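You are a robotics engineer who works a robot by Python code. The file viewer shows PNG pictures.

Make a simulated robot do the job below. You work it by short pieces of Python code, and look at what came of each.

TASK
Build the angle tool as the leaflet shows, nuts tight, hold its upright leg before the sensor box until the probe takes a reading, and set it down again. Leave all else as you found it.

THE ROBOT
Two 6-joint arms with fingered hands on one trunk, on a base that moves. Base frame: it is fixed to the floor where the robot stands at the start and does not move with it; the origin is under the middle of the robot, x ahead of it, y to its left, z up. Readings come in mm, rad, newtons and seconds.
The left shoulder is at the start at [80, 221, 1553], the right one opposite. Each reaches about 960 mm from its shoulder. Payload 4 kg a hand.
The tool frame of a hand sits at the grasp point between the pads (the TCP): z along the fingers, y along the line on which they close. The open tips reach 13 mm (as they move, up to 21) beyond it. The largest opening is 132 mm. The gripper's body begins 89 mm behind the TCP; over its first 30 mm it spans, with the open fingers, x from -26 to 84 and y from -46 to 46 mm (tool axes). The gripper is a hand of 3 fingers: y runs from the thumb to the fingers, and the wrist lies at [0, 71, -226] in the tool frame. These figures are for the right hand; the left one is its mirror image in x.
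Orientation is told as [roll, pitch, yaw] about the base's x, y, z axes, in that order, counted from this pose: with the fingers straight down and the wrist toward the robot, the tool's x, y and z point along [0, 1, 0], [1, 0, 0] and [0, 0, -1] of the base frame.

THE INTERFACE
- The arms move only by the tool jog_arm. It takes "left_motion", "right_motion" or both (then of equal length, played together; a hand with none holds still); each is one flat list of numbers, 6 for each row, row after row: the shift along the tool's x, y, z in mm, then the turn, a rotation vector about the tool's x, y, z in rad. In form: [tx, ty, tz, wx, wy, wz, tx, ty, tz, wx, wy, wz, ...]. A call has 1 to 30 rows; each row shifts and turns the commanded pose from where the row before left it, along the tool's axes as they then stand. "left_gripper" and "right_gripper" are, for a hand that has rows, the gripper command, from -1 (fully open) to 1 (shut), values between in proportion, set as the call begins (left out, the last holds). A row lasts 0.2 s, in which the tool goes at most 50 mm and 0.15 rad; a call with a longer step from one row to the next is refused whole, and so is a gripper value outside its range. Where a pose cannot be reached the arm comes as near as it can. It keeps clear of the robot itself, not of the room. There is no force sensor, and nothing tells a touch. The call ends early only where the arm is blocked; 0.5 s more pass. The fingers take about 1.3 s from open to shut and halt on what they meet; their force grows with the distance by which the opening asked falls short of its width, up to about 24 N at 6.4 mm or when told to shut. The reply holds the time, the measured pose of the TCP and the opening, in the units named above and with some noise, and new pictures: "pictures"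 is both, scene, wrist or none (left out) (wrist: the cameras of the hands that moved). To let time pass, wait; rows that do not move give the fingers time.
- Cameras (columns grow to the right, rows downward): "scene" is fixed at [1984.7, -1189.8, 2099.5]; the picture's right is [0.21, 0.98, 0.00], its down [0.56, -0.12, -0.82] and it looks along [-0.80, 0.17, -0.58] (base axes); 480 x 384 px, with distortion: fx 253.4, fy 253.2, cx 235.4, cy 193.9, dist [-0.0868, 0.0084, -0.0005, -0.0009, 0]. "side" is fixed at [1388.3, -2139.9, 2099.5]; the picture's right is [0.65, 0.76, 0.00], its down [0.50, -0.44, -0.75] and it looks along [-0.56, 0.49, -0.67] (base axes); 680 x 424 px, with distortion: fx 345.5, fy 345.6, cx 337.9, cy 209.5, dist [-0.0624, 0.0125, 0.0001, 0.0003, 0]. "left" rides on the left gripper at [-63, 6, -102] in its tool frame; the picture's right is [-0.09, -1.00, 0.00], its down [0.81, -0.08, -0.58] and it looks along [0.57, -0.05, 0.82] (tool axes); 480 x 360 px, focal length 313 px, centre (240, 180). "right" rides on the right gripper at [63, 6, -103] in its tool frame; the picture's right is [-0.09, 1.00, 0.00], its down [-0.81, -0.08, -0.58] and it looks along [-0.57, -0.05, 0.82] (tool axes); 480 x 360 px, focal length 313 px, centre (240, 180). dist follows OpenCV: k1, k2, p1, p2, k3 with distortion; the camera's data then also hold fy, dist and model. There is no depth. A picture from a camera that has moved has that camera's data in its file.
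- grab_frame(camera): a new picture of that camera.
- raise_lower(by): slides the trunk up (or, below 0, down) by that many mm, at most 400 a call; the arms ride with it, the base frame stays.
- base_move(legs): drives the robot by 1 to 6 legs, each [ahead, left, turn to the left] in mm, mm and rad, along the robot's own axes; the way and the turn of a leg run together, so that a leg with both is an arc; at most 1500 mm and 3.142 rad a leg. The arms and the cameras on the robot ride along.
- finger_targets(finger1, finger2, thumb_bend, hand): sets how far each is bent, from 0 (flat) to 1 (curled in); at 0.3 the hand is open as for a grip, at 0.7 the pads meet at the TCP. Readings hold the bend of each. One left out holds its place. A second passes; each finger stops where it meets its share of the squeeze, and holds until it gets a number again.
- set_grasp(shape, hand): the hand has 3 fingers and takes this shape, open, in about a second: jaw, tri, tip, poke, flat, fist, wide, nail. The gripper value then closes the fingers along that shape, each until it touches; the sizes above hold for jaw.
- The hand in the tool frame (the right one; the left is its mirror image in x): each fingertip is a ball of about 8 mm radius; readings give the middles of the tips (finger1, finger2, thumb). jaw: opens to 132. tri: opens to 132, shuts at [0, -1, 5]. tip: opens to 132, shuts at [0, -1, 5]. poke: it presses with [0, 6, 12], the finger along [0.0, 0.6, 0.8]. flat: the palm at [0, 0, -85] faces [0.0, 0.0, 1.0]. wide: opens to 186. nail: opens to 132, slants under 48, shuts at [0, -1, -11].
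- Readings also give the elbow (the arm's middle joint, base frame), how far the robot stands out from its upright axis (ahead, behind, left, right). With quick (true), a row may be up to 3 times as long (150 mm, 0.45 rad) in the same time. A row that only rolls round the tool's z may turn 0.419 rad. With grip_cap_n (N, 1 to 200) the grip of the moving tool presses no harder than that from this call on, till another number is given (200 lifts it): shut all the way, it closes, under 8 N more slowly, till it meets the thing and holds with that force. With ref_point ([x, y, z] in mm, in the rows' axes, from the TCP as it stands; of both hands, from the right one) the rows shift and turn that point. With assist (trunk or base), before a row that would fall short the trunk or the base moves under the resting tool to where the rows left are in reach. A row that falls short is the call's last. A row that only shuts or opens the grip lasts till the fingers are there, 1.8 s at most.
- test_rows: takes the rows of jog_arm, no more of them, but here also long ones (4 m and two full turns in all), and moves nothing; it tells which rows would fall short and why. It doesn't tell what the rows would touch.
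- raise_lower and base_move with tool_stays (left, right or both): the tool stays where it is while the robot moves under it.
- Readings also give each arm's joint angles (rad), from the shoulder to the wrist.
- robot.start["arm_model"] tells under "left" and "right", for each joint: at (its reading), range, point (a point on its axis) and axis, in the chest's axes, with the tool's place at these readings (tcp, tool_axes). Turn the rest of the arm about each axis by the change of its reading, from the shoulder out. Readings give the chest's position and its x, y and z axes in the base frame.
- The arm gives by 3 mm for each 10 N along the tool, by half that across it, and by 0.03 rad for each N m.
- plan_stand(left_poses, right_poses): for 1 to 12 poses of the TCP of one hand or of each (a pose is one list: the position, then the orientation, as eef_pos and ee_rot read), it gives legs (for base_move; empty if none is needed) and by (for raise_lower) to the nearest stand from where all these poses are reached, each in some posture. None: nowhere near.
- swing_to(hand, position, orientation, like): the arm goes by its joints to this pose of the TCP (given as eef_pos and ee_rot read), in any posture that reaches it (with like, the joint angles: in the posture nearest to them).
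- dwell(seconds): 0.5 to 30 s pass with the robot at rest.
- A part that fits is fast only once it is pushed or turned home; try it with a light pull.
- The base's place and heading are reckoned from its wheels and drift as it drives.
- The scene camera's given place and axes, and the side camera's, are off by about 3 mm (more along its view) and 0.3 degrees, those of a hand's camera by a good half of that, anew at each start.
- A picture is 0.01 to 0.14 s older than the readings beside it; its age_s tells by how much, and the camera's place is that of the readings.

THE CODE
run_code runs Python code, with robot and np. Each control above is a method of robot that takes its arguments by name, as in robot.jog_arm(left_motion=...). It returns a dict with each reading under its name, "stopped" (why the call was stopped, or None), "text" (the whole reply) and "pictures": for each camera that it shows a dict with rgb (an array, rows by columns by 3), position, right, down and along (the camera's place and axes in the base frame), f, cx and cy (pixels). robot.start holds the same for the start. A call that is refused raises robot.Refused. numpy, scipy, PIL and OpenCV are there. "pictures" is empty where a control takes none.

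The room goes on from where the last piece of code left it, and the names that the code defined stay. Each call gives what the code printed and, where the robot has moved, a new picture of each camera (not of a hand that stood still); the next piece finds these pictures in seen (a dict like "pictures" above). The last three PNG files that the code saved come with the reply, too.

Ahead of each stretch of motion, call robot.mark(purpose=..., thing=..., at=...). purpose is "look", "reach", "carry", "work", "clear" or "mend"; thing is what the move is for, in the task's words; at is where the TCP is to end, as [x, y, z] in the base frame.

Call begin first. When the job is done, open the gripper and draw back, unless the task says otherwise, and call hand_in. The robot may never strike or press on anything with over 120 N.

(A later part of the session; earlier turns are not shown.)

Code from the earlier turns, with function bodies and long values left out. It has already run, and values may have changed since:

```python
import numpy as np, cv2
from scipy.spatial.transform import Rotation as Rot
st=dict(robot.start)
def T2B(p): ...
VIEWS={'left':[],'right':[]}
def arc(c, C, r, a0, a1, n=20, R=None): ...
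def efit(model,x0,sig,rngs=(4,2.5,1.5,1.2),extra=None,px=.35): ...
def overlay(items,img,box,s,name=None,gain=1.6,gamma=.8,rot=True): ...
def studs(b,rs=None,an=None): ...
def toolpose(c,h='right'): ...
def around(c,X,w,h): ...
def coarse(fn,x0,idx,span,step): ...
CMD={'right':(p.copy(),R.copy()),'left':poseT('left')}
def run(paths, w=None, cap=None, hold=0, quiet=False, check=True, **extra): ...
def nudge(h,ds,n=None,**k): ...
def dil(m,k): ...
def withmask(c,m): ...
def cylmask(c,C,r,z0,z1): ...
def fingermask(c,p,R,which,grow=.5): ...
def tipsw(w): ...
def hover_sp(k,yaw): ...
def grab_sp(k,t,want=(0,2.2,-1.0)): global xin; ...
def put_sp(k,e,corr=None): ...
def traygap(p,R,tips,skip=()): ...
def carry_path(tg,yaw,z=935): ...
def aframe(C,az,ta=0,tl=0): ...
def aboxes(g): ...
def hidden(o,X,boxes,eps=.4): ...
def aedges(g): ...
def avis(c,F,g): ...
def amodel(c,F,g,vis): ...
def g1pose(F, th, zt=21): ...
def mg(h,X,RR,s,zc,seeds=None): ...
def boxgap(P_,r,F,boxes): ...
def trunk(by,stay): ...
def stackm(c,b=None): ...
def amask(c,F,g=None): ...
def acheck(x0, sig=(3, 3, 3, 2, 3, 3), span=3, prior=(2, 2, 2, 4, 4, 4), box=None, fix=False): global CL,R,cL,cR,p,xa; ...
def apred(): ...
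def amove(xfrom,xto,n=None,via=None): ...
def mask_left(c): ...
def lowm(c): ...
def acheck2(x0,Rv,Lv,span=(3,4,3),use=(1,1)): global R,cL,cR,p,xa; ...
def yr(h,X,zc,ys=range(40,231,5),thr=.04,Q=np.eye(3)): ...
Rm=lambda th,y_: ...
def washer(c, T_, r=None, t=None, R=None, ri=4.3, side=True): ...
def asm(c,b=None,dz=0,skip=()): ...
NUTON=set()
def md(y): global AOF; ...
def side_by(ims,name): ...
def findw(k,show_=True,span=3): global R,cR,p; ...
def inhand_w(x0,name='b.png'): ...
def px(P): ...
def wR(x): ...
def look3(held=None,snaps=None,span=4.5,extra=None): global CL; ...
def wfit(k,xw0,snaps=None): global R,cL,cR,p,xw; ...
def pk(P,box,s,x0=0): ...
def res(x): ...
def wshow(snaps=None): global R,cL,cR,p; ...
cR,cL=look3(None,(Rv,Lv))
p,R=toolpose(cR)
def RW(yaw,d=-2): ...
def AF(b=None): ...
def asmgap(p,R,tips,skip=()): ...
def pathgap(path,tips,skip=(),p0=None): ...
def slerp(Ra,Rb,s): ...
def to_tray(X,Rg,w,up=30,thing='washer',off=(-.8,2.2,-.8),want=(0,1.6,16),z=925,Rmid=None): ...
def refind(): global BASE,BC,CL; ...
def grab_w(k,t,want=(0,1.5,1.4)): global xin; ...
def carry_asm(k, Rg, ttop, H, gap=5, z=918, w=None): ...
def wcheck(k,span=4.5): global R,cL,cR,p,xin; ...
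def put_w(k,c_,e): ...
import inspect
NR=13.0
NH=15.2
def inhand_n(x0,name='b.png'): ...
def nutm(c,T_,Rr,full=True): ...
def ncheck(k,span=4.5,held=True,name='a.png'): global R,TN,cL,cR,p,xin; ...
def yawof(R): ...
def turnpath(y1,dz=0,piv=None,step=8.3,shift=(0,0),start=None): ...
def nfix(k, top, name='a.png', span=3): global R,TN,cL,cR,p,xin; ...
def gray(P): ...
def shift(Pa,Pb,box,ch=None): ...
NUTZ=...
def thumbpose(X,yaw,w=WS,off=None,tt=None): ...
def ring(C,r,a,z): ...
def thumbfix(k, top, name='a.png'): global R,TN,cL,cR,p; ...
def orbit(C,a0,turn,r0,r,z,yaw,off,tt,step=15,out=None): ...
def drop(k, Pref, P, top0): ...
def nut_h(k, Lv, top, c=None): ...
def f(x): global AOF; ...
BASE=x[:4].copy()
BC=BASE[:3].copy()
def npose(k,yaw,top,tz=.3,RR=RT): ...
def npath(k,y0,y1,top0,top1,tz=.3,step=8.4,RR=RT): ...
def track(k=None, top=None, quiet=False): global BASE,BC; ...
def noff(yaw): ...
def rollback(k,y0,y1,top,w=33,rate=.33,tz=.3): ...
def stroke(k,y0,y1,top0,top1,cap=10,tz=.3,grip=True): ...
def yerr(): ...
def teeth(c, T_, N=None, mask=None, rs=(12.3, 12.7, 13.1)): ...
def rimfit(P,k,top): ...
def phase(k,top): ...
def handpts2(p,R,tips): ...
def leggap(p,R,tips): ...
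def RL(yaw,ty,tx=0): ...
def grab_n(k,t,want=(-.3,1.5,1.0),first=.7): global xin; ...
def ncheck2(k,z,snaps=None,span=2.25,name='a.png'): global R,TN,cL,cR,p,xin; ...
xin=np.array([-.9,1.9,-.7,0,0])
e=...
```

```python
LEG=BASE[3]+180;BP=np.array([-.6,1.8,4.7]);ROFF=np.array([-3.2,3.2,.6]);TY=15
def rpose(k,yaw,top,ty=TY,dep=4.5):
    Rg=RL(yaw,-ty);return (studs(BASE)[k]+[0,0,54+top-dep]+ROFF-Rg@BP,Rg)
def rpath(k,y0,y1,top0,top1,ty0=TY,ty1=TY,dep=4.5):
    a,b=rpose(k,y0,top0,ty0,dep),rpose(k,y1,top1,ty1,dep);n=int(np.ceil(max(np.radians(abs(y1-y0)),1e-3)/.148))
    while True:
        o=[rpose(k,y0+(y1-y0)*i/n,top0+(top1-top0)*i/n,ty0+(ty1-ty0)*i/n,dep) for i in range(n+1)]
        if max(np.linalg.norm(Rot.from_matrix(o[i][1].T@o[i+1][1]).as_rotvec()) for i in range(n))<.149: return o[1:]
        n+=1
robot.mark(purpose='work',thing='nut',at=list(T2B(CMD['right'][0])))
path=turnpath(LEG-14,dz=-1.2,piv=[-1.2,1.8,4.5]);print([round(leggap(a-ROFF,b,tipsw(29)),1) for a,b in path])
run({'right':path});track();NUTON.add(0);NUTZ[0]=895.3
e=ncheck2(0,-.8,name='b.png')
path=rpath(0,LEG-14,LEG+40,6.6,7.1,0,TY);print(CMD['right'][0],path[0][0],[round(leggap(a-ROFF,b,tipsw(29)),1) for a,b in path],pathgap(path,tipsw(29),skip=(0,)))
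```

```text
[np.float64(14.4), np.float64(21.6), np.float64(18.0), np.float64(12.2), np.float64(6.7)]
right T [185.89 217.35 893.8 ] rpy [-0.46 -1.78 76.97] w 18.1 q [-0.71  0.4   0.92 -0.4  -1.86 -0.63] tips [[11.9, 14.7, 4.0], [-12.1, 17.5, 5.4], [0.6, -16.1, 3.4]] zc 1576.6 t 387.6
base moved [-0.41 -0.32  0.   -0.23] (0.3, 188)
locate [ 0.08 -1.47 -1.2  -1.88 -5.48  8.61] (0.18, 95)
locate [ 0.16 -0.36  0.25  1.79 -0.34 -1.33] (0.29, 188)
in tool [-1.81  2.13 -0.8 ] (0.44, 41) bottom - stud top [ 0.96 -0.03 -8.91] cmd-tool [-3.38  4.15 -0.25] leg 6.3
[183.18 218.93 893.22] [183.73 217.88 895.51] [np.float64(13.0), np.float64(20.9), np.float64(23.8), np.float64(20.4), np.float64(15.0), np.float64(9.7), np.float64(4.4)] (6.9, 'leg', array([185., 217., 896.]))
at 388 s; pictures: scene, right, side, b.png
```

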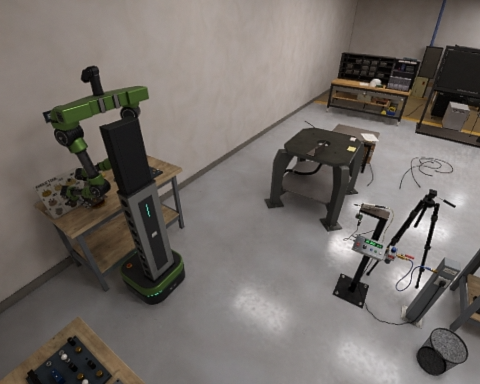

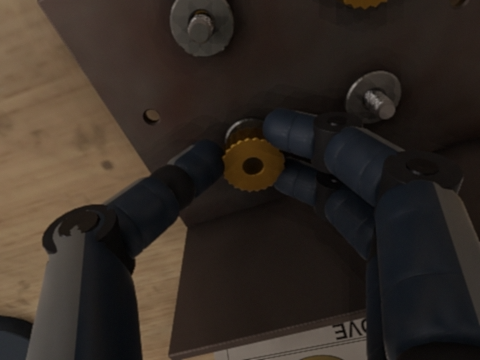

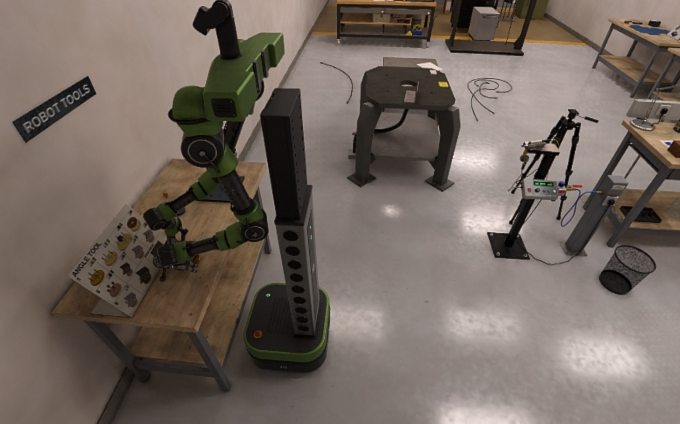

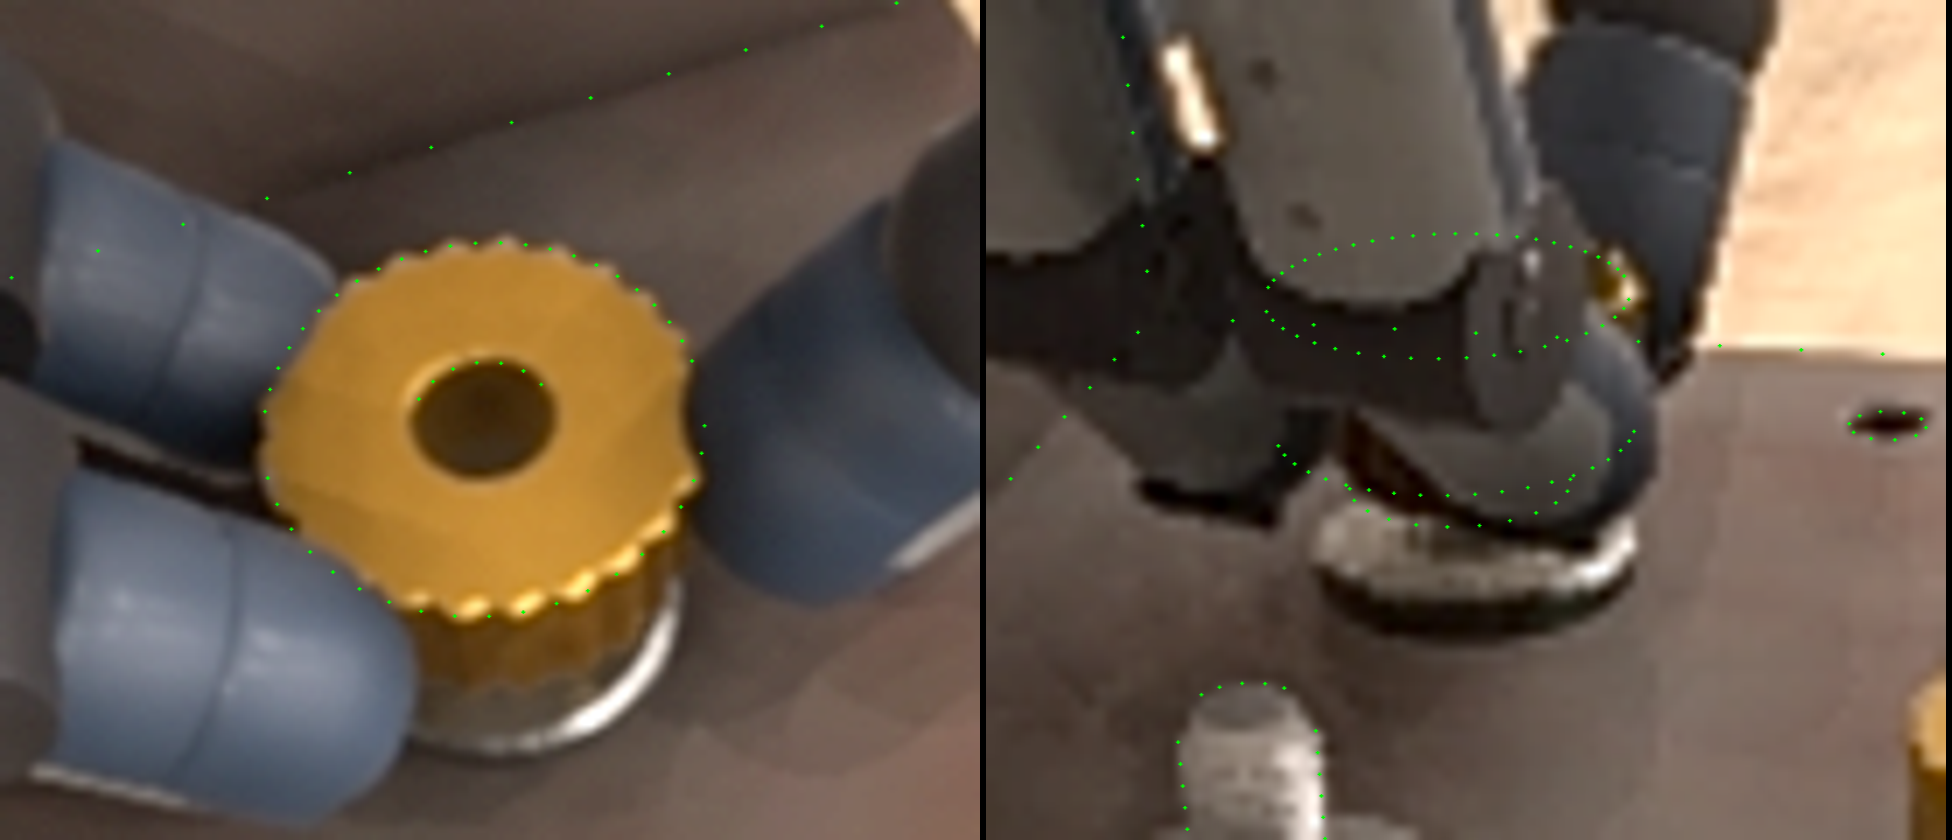

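```python
def rfix(k,top,name=None,span=2.25):
    # hand against the nut on stud k (right camera), teeth phase
    global cR,cL,p,R
    S=studs(BASE)[k]+[0,0,54];NUTZ[k]=S[2]+top
    def ex(c):
        m=False
        for j in NUTON: m=m|dil(cylmask(c,np.r_[studs(BASE)[j][:2],NUTZ[j]],NR,-NH,1),4)
        return m
    import io,contextlib
    with contextlib.redirect_stdout(io.StringIO()): cR,cL=look3(None,span=span,extra=ex)
    P=VIEWS['right'][-1];c,T_,p,R=rimfit(P,k,top);m=dil(fingermask(c,p,R,[0,1,2],1.0),2);ph,s=teeth(c,T_,24,m)
    tips=np.array(st['right_fingertips']);b=p+tips@R.T-T_
    o=dict(nut=(T_-S)[:2].round(1),piv=(p+R@BP-T_).round(1),off=(CMD['right'][0]-p).round(1),bz=b[:,2].round(1),br=np.hypot(b[:,0],b[:,1]).round(1),leg=round(float(leggap(p,R,tips)),1),ph=round(float((ph-BASE[3])%15),1),s=s,yaw=round(float(yawof(R)),1))
    if name:
        it=nutm(cR,T_,np.eye(3))+nutm(cL,T_,np.eye(3))+asm(cR)+asm(cL)
        side_by([overlay(it,cR['img'],(60,20,440,340),2.5,gain=1.9),overlay(it,cL['img'],around(cL,T_+[0,0,15],80,60),6,gain=1.5,gamma=.75)],name)
    return o
run({'right':[CMD['right']]+path},w=29,cap=200);track();print(rfix(0,7.1,'a.png'))
```

```text
right T [187.7  214.05 895.1 ] rpy [-14.67   0.52 130.95] w 30.2 q [-0.79  0.07  1.35 -0.75 -1.31 -1.24] tips [[12.6, 22.6, 5.1], [-12.0, 22.9, 5.1], [-0.3, -24.1, 3.7]] zc 1576.0 t 390.4
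base moved [0.16 0.93 0.   0.12] (0.28, 208)
Traceback (most recent call last):
  File "code214", line 18, in <module>
    run({'right':[CMD['right']]+path},w=29,cap=200);track();print(rfix(0,7.1,'a.png'))
                                                                  ~~~~^^^^^^^^^^^^^^^
  File "code214", line 16, in rfix
    side_by([overlay(it,cR['img'],(60,20,440,340),2.5,gain=1.9),overlay(it,cL['img'],around(cL,T_+[0,0,15],80,60),6,gain=1.5,gamma=.75)],name)
             ~~~~~~~^^^^^^^^^^^^^^^^^^^^^^^^^^^^^^^^^^^^^^^^^^^
  File "code21", line 60, in overlay
    im=np.array(Image.fromarray(a).crop(box).resize(((box[2]-box[0])*s,(box[3]-box[1])*s),Image.BICUBIC))
                ~~~~~~~~~~~~~~~~~~~~~~~~~~~~~~~~~~~^^^^^^^^^^^^^^^^^^^^^^^^^^^^^^^^^^^^^^^^^^^^^^^^^^^^^
TypeError: 'float' object cannot be interpreted as an integer
at 390 s; pictures: scene, right, side
```

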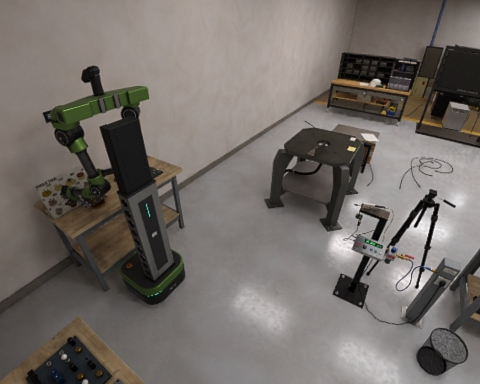

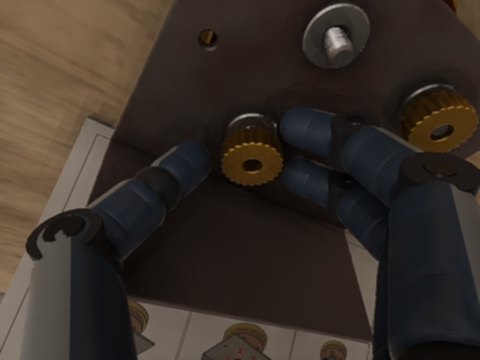

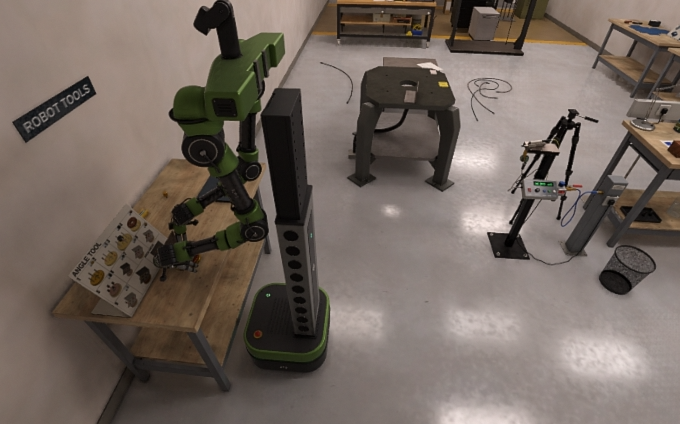

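```python
src=inspect.getsource(rfix).replace("(60,20,440,340),2.5","(130,50,370,270),4");exec(src)
print(rfix(0,7.1,'a.png'))
```

```text
{'nut': array([-0. ,  0.1]), 'piv': array([-1.3, -1. , -3.6]), 'off': array([-2.1,  3. , -0.3]), 'bz': array([-7.4, -1.2, -2.7]), 'br': array([25.3, 23.2, 25.9]), 'leg': 6.2, 'ph': 4.7, 's': 0.49, 'yaw': 130.7}
at 390 s; pictures: a.png
```

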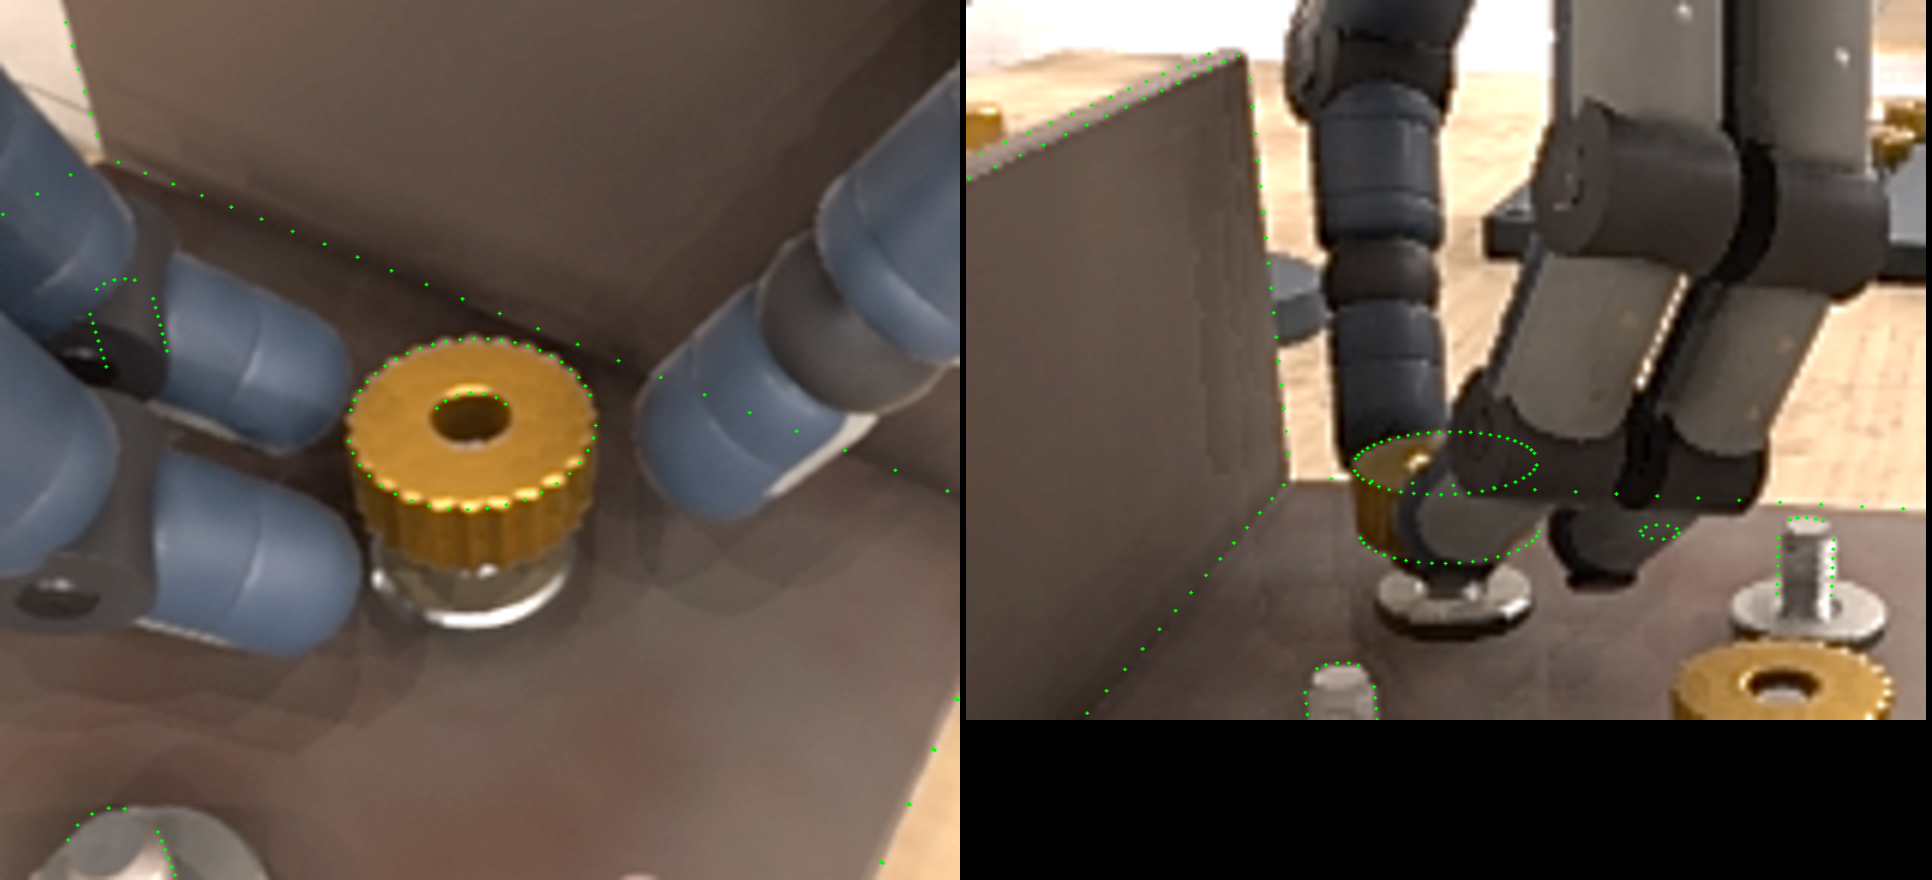

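```python
RO={'s':np.array([-2.1,3.2,-.4]),'e':np.array([-3.0,3.3,.1])}
def rpose(k,yaw,top,ty=TY,dep=4.5):
    s=np.clip((LEG+40-yaw)/72,0,1);Rg=RL(yaw,-ty);return (studs(BASE)[k]+[0,0,54+top-dep]+RO['s']*(1-s)+RO['e']*s-Rg@BP,Rg)
def window(k,top,ty=TY,gap=3.5,w=29,dep=4.5):
    S=studs(BASE)[k]+[0,0,54+top-dep];ok=[d for d in range(-50,56) if leggap(S-RL(LEG+d,-ty)@BP,RL(LEG+d,-ty),tipsw(w))>gap];return LEG+ok[-1],LEG+ok[0]
def track2():
    global BASE,BC,LEG
    B0=BASE.copy();d,q,_=track(quiet=True)
    if np.abs(d[:2]).max()<1.6: BASE=B0+d*[.6,.35,0,.6];BC=BASE[:3].copy()
    LEG=BASE[3]+180;return d.round(1)
def cycle(k,top,cap=12,name=None,ph0=None):
    y0=yawof(CMD['right'][1]);_,y1=window(k,top);t1=top-(y0-y1-3)/360*1.25
    run({'right':[CMD['right']]+rpath(k,y0,y1,top,t1)},w=0,cap=cap,quiet=True)
    d=track2();o=rfix(k,t1,name and 'b.png');print(' end  ',d,o)
    if np.abs(d).max()>2.5: raise Exception('moved')
    y2,_=window(k,t1)
    run({'right':[CMD['right']]+rpath(k,y1,y2,t1,t1)},w=29,cap=200,quiet=True)
    d=track2();o2=rfix(k,t1,name and 'a.png')
    slip=None if ph0 is None else round(((o2['ph']-ph0+(y0-y1))+4)%15-4,1)
    print(' start',d,o2,'stroke',round(y0-y1),'slip',slip,'top',round(t1,2),'t',round(st['time']))
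    return t1,o2,slip
TOP=7.1;TOP,o,slip=cycle(0,TOP,name=True,ph0=4.7)
```

```text
end   [ 0.  -1.2  0.  -0.1] {'nut': array([-0.2,  0.1]), 'piv': array([-1. ,  0.1, -5.9]), 'off': array([-1.9,  3.4,  1.5]), 'bz': array([-8.1, -3.6, -4.7]), 'br': array([17.4, 19.9, 18.7]), 'leg': 5.4, 'ph': 14.5, 's': 0.7, 'yaw': 58.0}
 start [0.  0.2 0.  0.1] {'nut': array([0.1, 0.2]), 'piv': array([ 0.4, -0.8, -5.2]), 'off': array([-2.6,  3.7,  0.3]), 'bz': array([-9.3, -2.8, -5.5]), 'br': array([23.9, 22.7, 24.8]), 'leg': 4.4, 'ph': 13.6, 's': 0.51, 'yaw': 131.8} stroke 73 slip 6.9 top 6.86 t 397
at 397 s; pictures: scene, side, b.png, a.png
```

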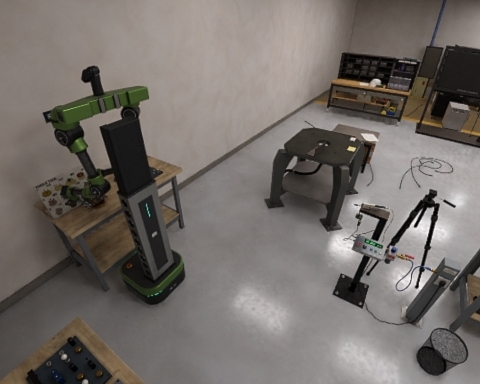

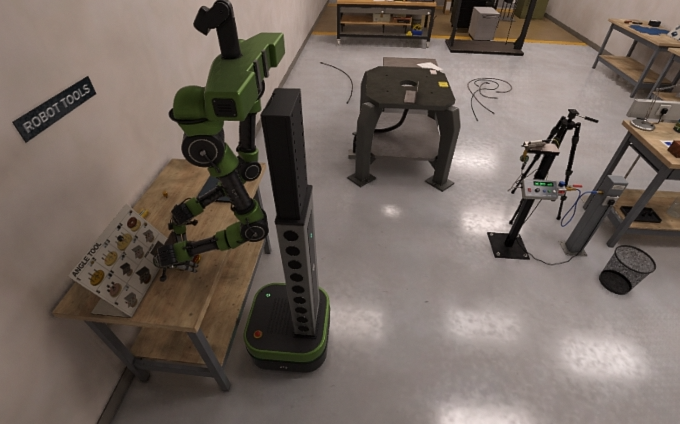

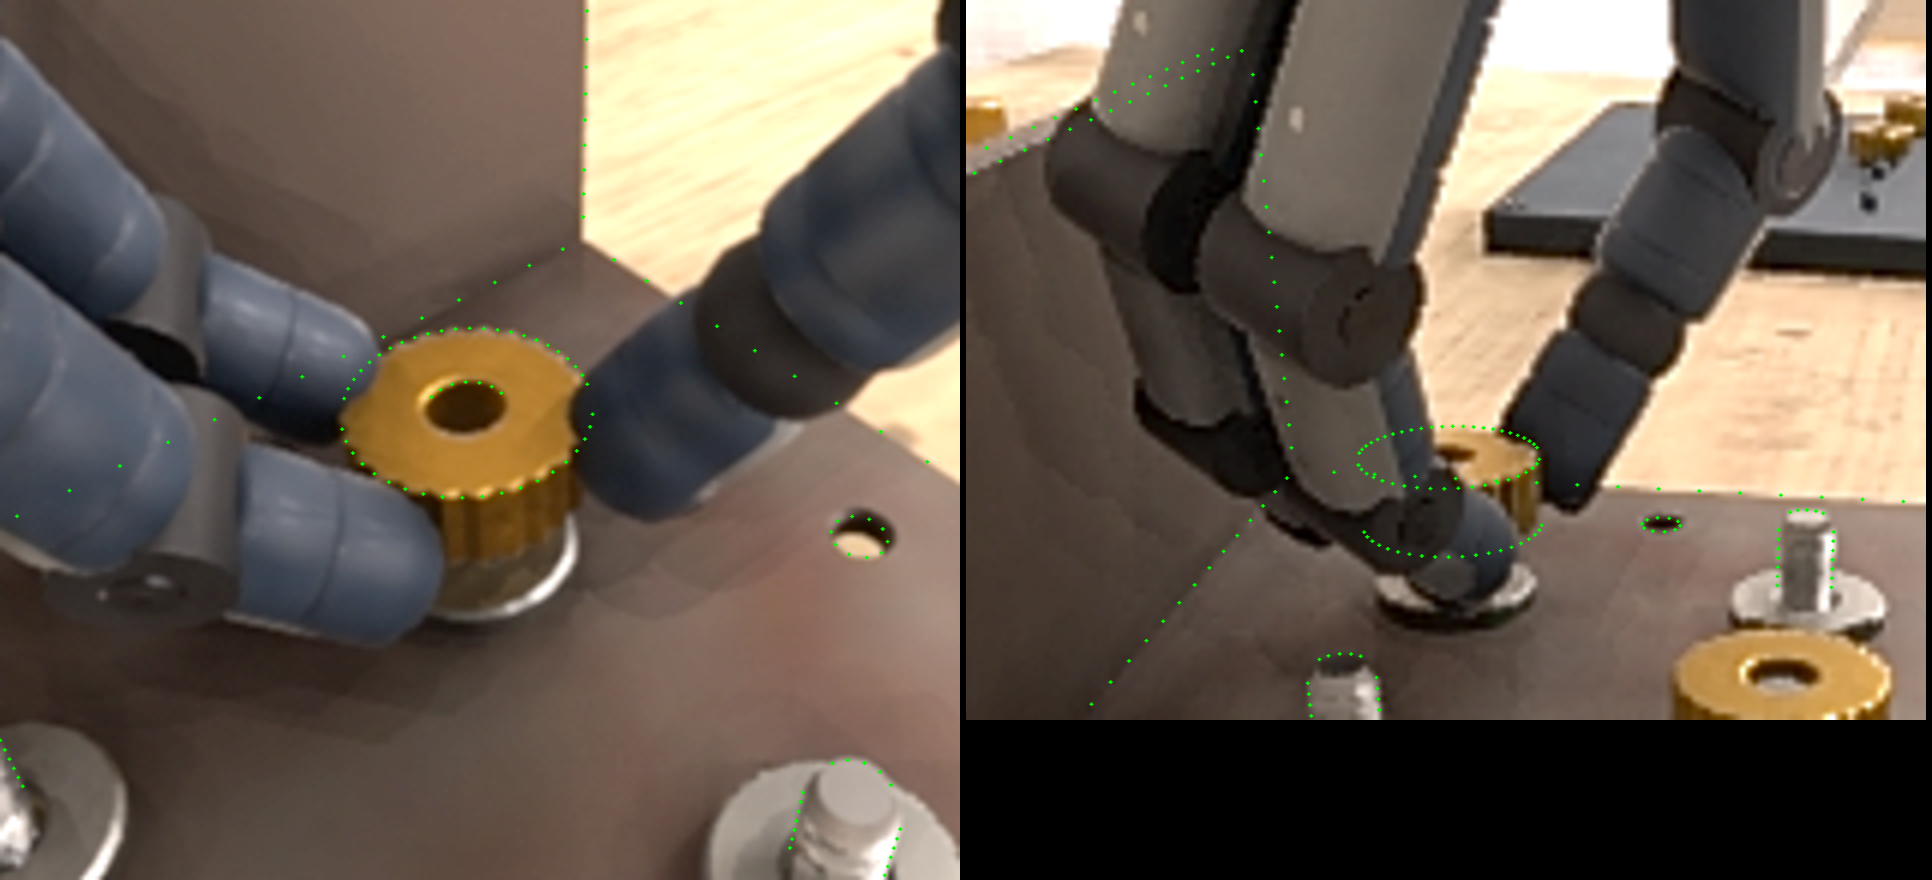

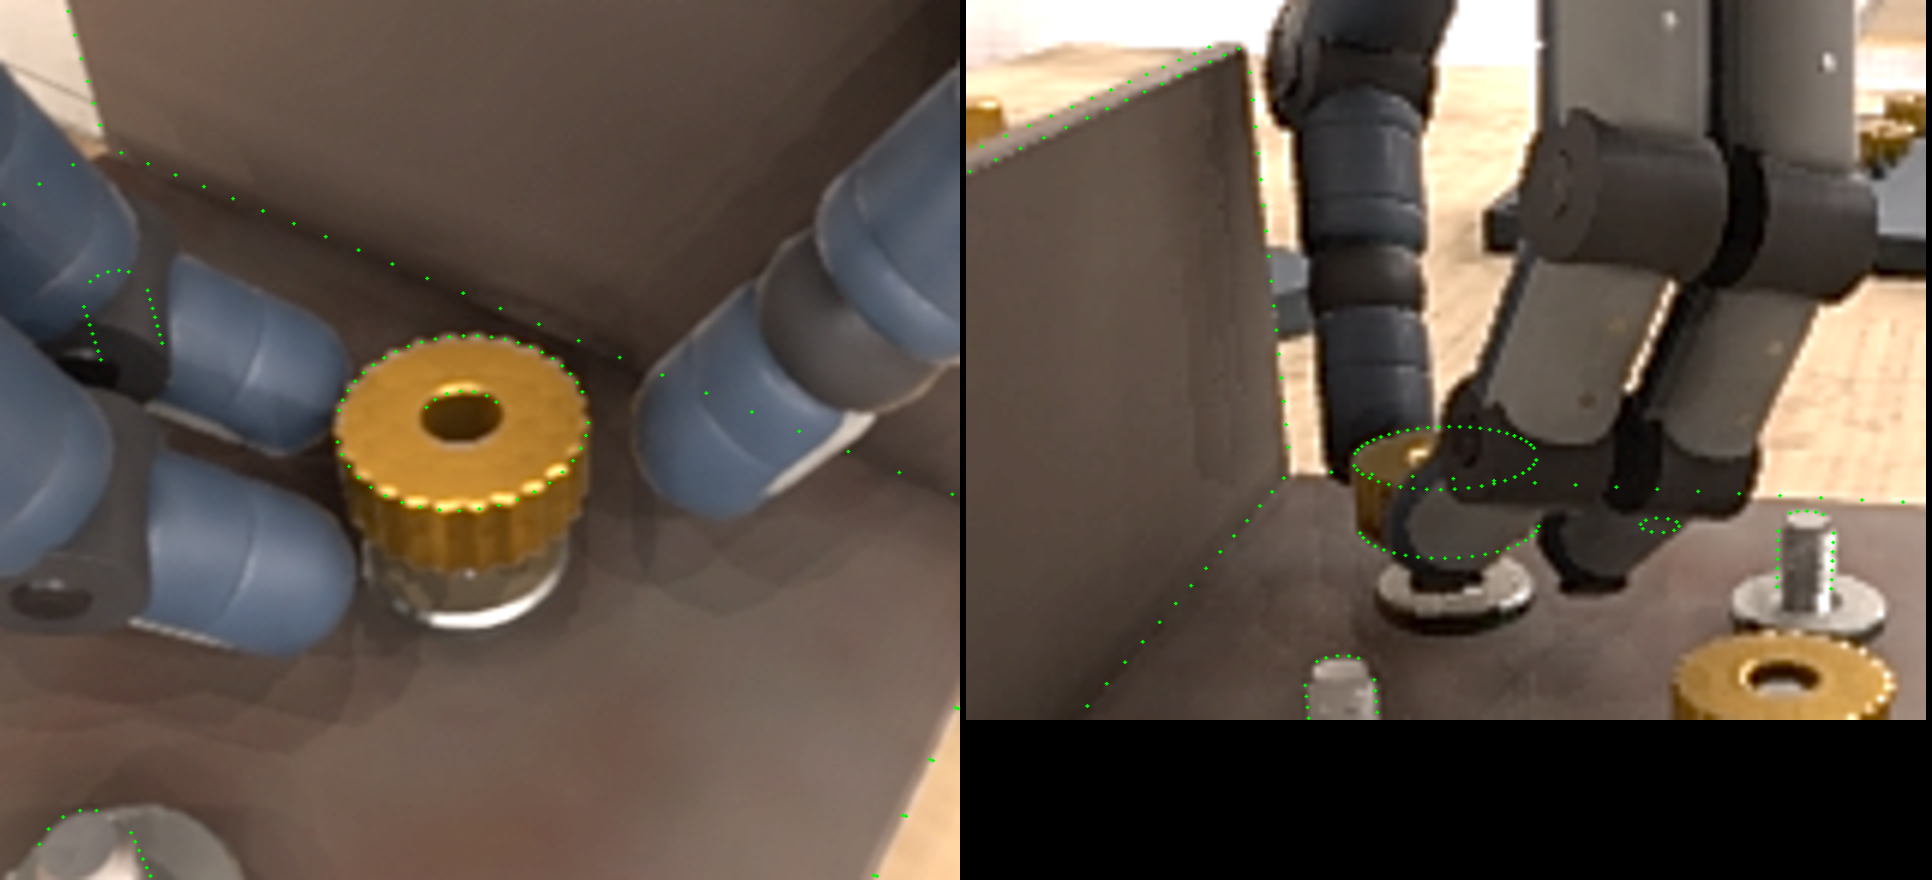

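```python
RO={'s':np.array([-2.4,3.5,.2]),'e':np.array([-2.1,3.3,1.2])}
def cycle(k,top,cap=14,name=None,ph0=None,back=True):
    y0=yawof(CMD['right'][1]);_,y1=window(k,top);t1=top-(y0-y1-6)/360*1.25
    run({'right':[CMD['right']]+rpath(k,y0,y1,top,t1)},w=0,cap=cap,quiet=True)
    d=track2();o=rfix(k,t1,name and 'b.png');RO['e']=RO['e']-.3*np.clip(o['piv']+[0,0,4.5],-2,2)
    s=f"end d{d[[0,1,3]]} piv{o['piv']} leg {o['leg']} ph {o['ph']}"
    slip=None if ph0 is None else round(((o['ph']-ph0+(y0-y1))+3)%15-3,1)
    if np.abs(d).max()>2.5: print(s);raise Exception('moved')
    if back:
        y2,_=window(k,t1)
        run({'right':[CMD['right']]+rpath(k,y1,y2,t1,t1)},w=29,cap=200,quiet=True)
        d=track2();o=rfix(k,t1,name and 'a.png');RO['s']=RO['s']-.4*np.clip(o['piv']+[0,0,4.5],-2,2)
        s+=f" | start d{d[[0,1,3]]} nut{o['nut']} piv{o['piv']} leg {o['leg']} ph {o['ph']}"
    print(s,'| stroke',round(y0-y1),'slip',slip,'top',round(t1,2),'t',round(st['time']))
    return t1,o,slip
for i in range(6):
    TOP,o,slip=cycle(0,TOP,name=(i==5),ph0=o['ph'])
    assert o['leg']>1.5 and np.abs(o['piv']+[0,0,4.5]).max()<2.6
print(BASE,RO)
```

```text
end d[-0.2 -0.8 -0.2] piv[-0.2 -0.4 -4.8] leg 4.2 ph 6.2 | start d[0.1 0.6 0.1] nut[0.1 0.2] piv[-0.6 -0.7 -4.7] leg 5.3 ph 5.1 | stroke 74 slip 6.6 top 6.62 t 403
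end d[-0.1 -1.3 -0.2] piv[-1.2  0.7 -4.9] leg 4.3 ph 10.2 | start d[0.2 0.6 0.1] nut[0.2 0.2] piv[ 0.1 -1.3 -5.6] leg 3.7 ph 8.2 | stroke 74 slip 4.0 top 6.39 t 409
end d[ 0.3 -0.2  0. ] piv[-0.1 -0.7 -6.2] leg 4.6 ph 13.2 | start d[0.  0.5 0.1] nut[0.1 0.3] piv[ 0.6 -0.6 -5. ] leg 3.7 ph 10.6 | stroke 74 slip 3.9 top 6.15 t 416
end d[-0.1 -1.  -0.1] piv[ 0.3 -0.4 -5.4] leg 4.1 ph 13.3 | start d[0.3 0.7 0.1] nut[0.1 0.2] piv[ 0.7 -0.1 -4.8] leg 3.8 ph 12.6 | stroke 74 slip 1.7 top 5.91 t 423
end d[-0.1 -0.2 -0.1] piv[-0.2 -0.2 -4.4] leg 4.4 ph 1.5 | start d[0.1 0.5 0.1] nut[-0.   0.2] piv[ 0.5  0.1 -5.1] leg 3.6 ph 1.1 | stroke 74 slip 2.9 top 5.68 t 430
end d[-0.  -0.6 -0.1] piv[ 0.7  0.2 -5.5] leg 3.7 ph 6.6 | start d[0.1 0.5 0.1] nut[0.1 0.2] piv[ 0.   0.3 -5.1] leg 3.6 ph 5.7 | stroke 74 slip 4.4 top 5.44 t 436
[161.69 244.06 834.06 -88.49] {'s': array([-2.92,  4.42,  1.52]), 'e': array([-1.89,  3.54,  2.46])}
at 436 s; pictures: scene, right, side, b.png, a.png
```

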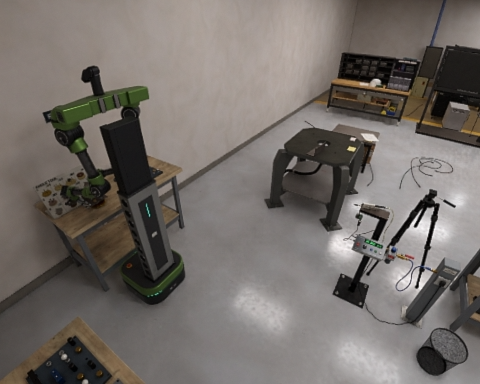

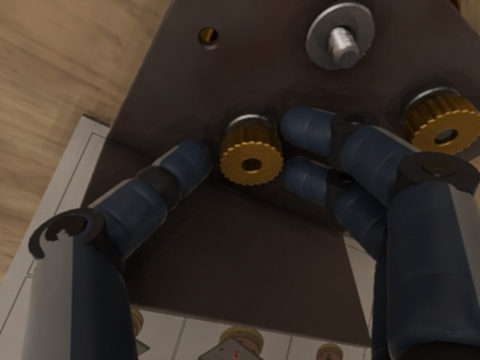

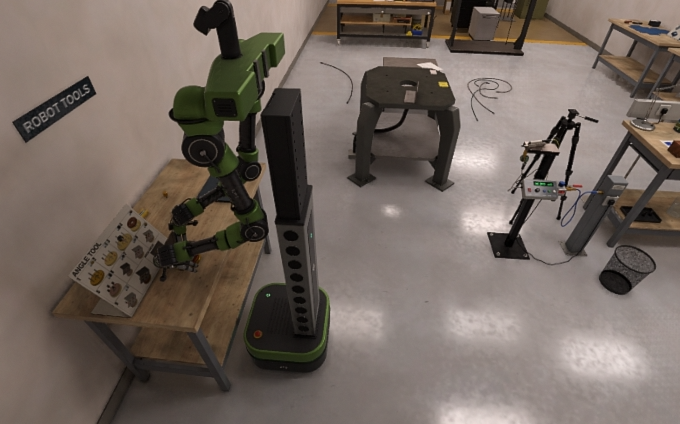

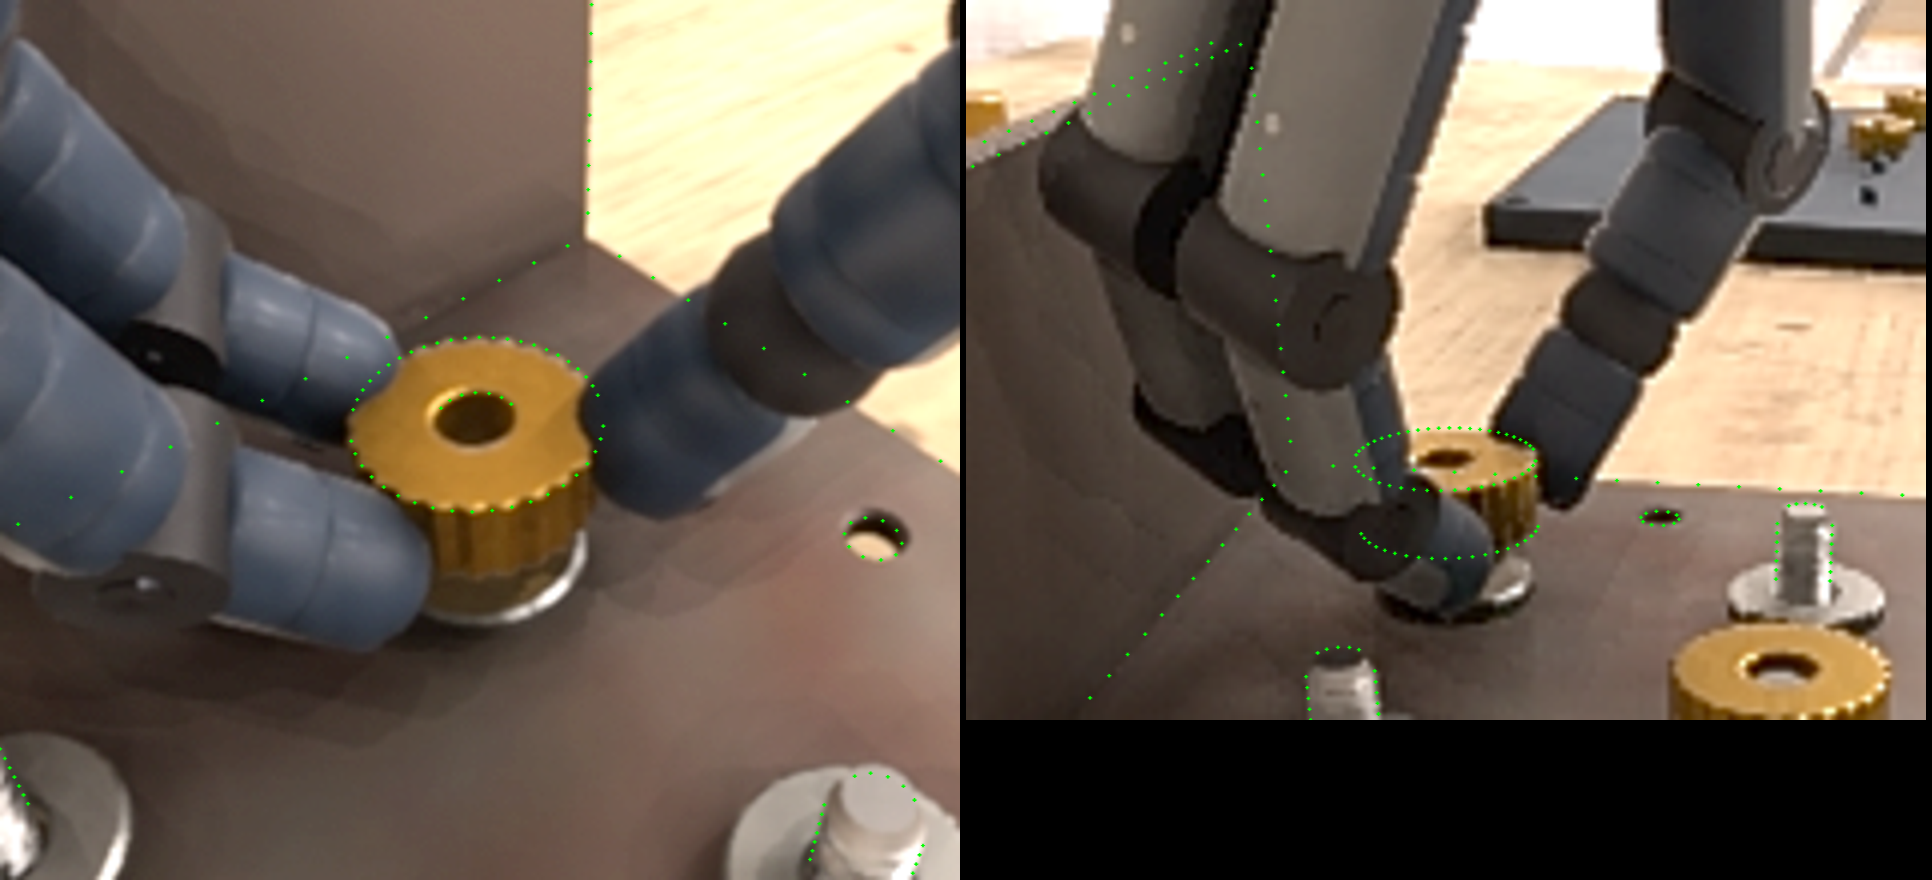

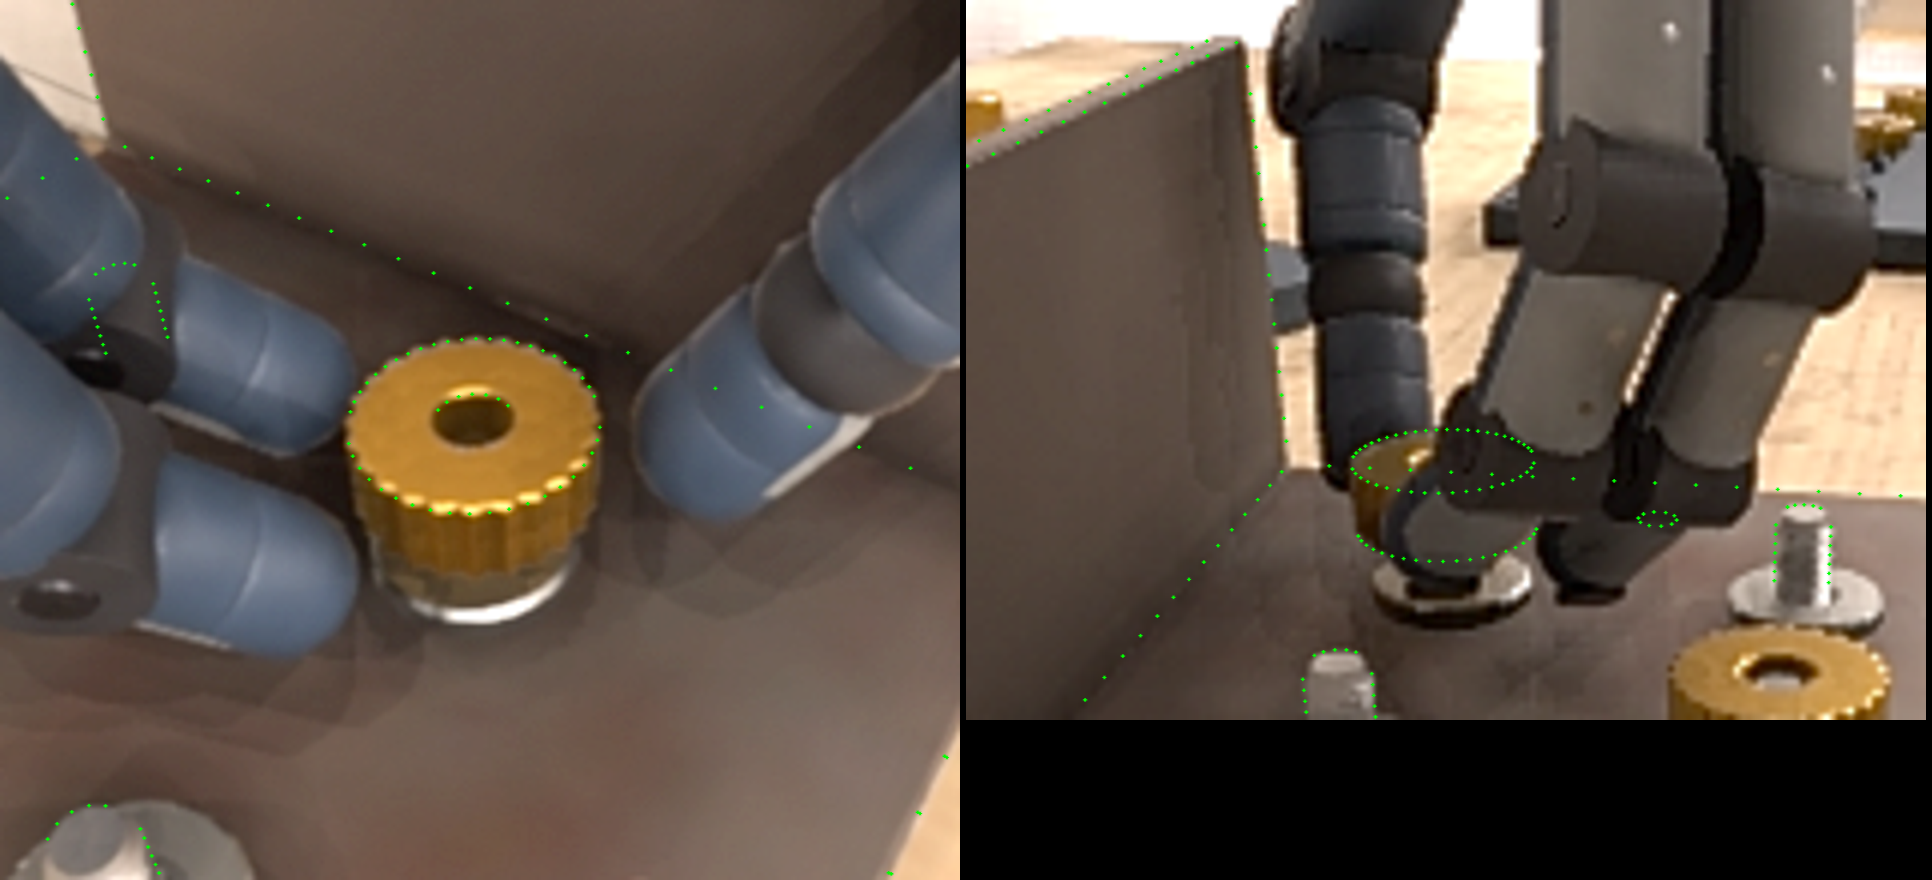

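```python
for i in range(9):
    TOP,o,slip=cycle(0,TOP,name=(i==8),ph0=o['ph'])
    assert o['leg']>1.5 and np.abs(o['piv']+[0,0,4.5]).max()<2.6
print(BASE,RO,o)
```

```text
end d[ 0.  -0.5 -0.1] piv[ 1.3 -0.9 -6.9] leg 3.6 ph 13.0 | start d[0.  0.5 0.1] nut[0.1 0.2] piv[ 0.7 -0.8 -5. ] leg 3.5 ph 12.6 | stroke 74 slip 6.2 top 5.21 t 442
end d[-0.1 -1.  -0.1] piv[ 0.1 -0.4 -5.5] leg 3.4 ph 4.0 | start d[0.1 0.5 0.1] nut[0.  0.2] piv[-0.4  0.6 -4.6] leg 4.5 ph 2.9 | stroke 74 slip 5.3 top 4.97 t 449
end d[-0.1 -1.  -0.1] piv[ 0.6 -0.4 -4.9] leg 4.5 ph 10.7 | start d[0.2 0.7 0.1] nut[0.  0.2] piv[-0.7  0.2 -4.1] leg 4.8 ph 9.8 | stroke 74 slip 6.7 top 4.73 t 455
end d[ 0.1 -1.  -0. ] piv[-1.9  0.3 -3.9] leg 5.5 ph 4.4 | start d[0.  0.4 0.1] nut[0.1 0.2] piv[-0.4 -0.6 -4. ] leg 4.2 ph 3.3 | stroke 74 slip 8.6 top 4.5 t 461
end d[ 0.1 -0.6 -0.1] piv[-0.9  0.3 -4.7] leg 4.9 ph 10.2 | start d[0.1 0.6 0.1] nut[0.  0.2] piv[-0.2  0.2 -5.5] leg 4.4 ph 8.7 | stroke 74 slip 5.8 top 4.26 t 468
end d[-0.1 -0.7 -0.2] piv[ 0.5 -0.7 -5.1] leg 4.0 ph 11.6 | start d[0.1 0.5 0.2] nut[0.1 0.2] piv[-0.4 -0.3 -5.4] leg 4.7 ph 10.6 | stroke 74 slip 1.8 top 4.03 t 474
end d[ 0.1 -0.6 -0. ] piv[-1.3 -0.3 -3.9] leg 4.7 ph 13.4 | start d[0.2 0.8 0.1] nut[0.1 0.2] piv[ 0.7 -0.1 -3.5] leg 3.2 ph 12.3 | stroke 74 slip 1.7 top 3.79 t 480
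end d[-0.  -0.4 -0.1] piv[ 0.5 -0.4 -4.2] leg 3.6 ph 1.2 | start d[0.  0.4 0.1] nut[-0.   0.2] piv[-0.5 -0.2 -3.3] leg 4.0 ph 0.6 | stroke 74 slip 2.9 top 3.55 t 487
end d[-0.  -0.7 -0.1] piv[-0.5  0.1 -4.1] leg 4.8 ph 6.9 | start d[0.1 0.5 0.1] nut[-0.   0.1] piv[-0.3 -0.  -4.4] leg 4.3 ph 5.5 | stroke 74 slip 5.2 top 3.32 t 493
[162.06 243.51 834.06 -88.41] {'s': array([-2.32,  4.82,  1.24]), 'e': array([-1.41,  4.26,  3.15])} {'nut': array([-0. ,  0.1]), 'piv': array([-0.3, -0. , -4.4]), 'off': array([-2.2,  4.5,  1.2]), 'bz': array([-7.4, -3. , -4.2]), 'br': array([24.7, 24.1, 25.1]), 'leg': 4.3, 'ph': 5.5, 's': 0.49, 'yaw': 131.8}
at 493 s; pictures: scene, side, b.png, a.png
```

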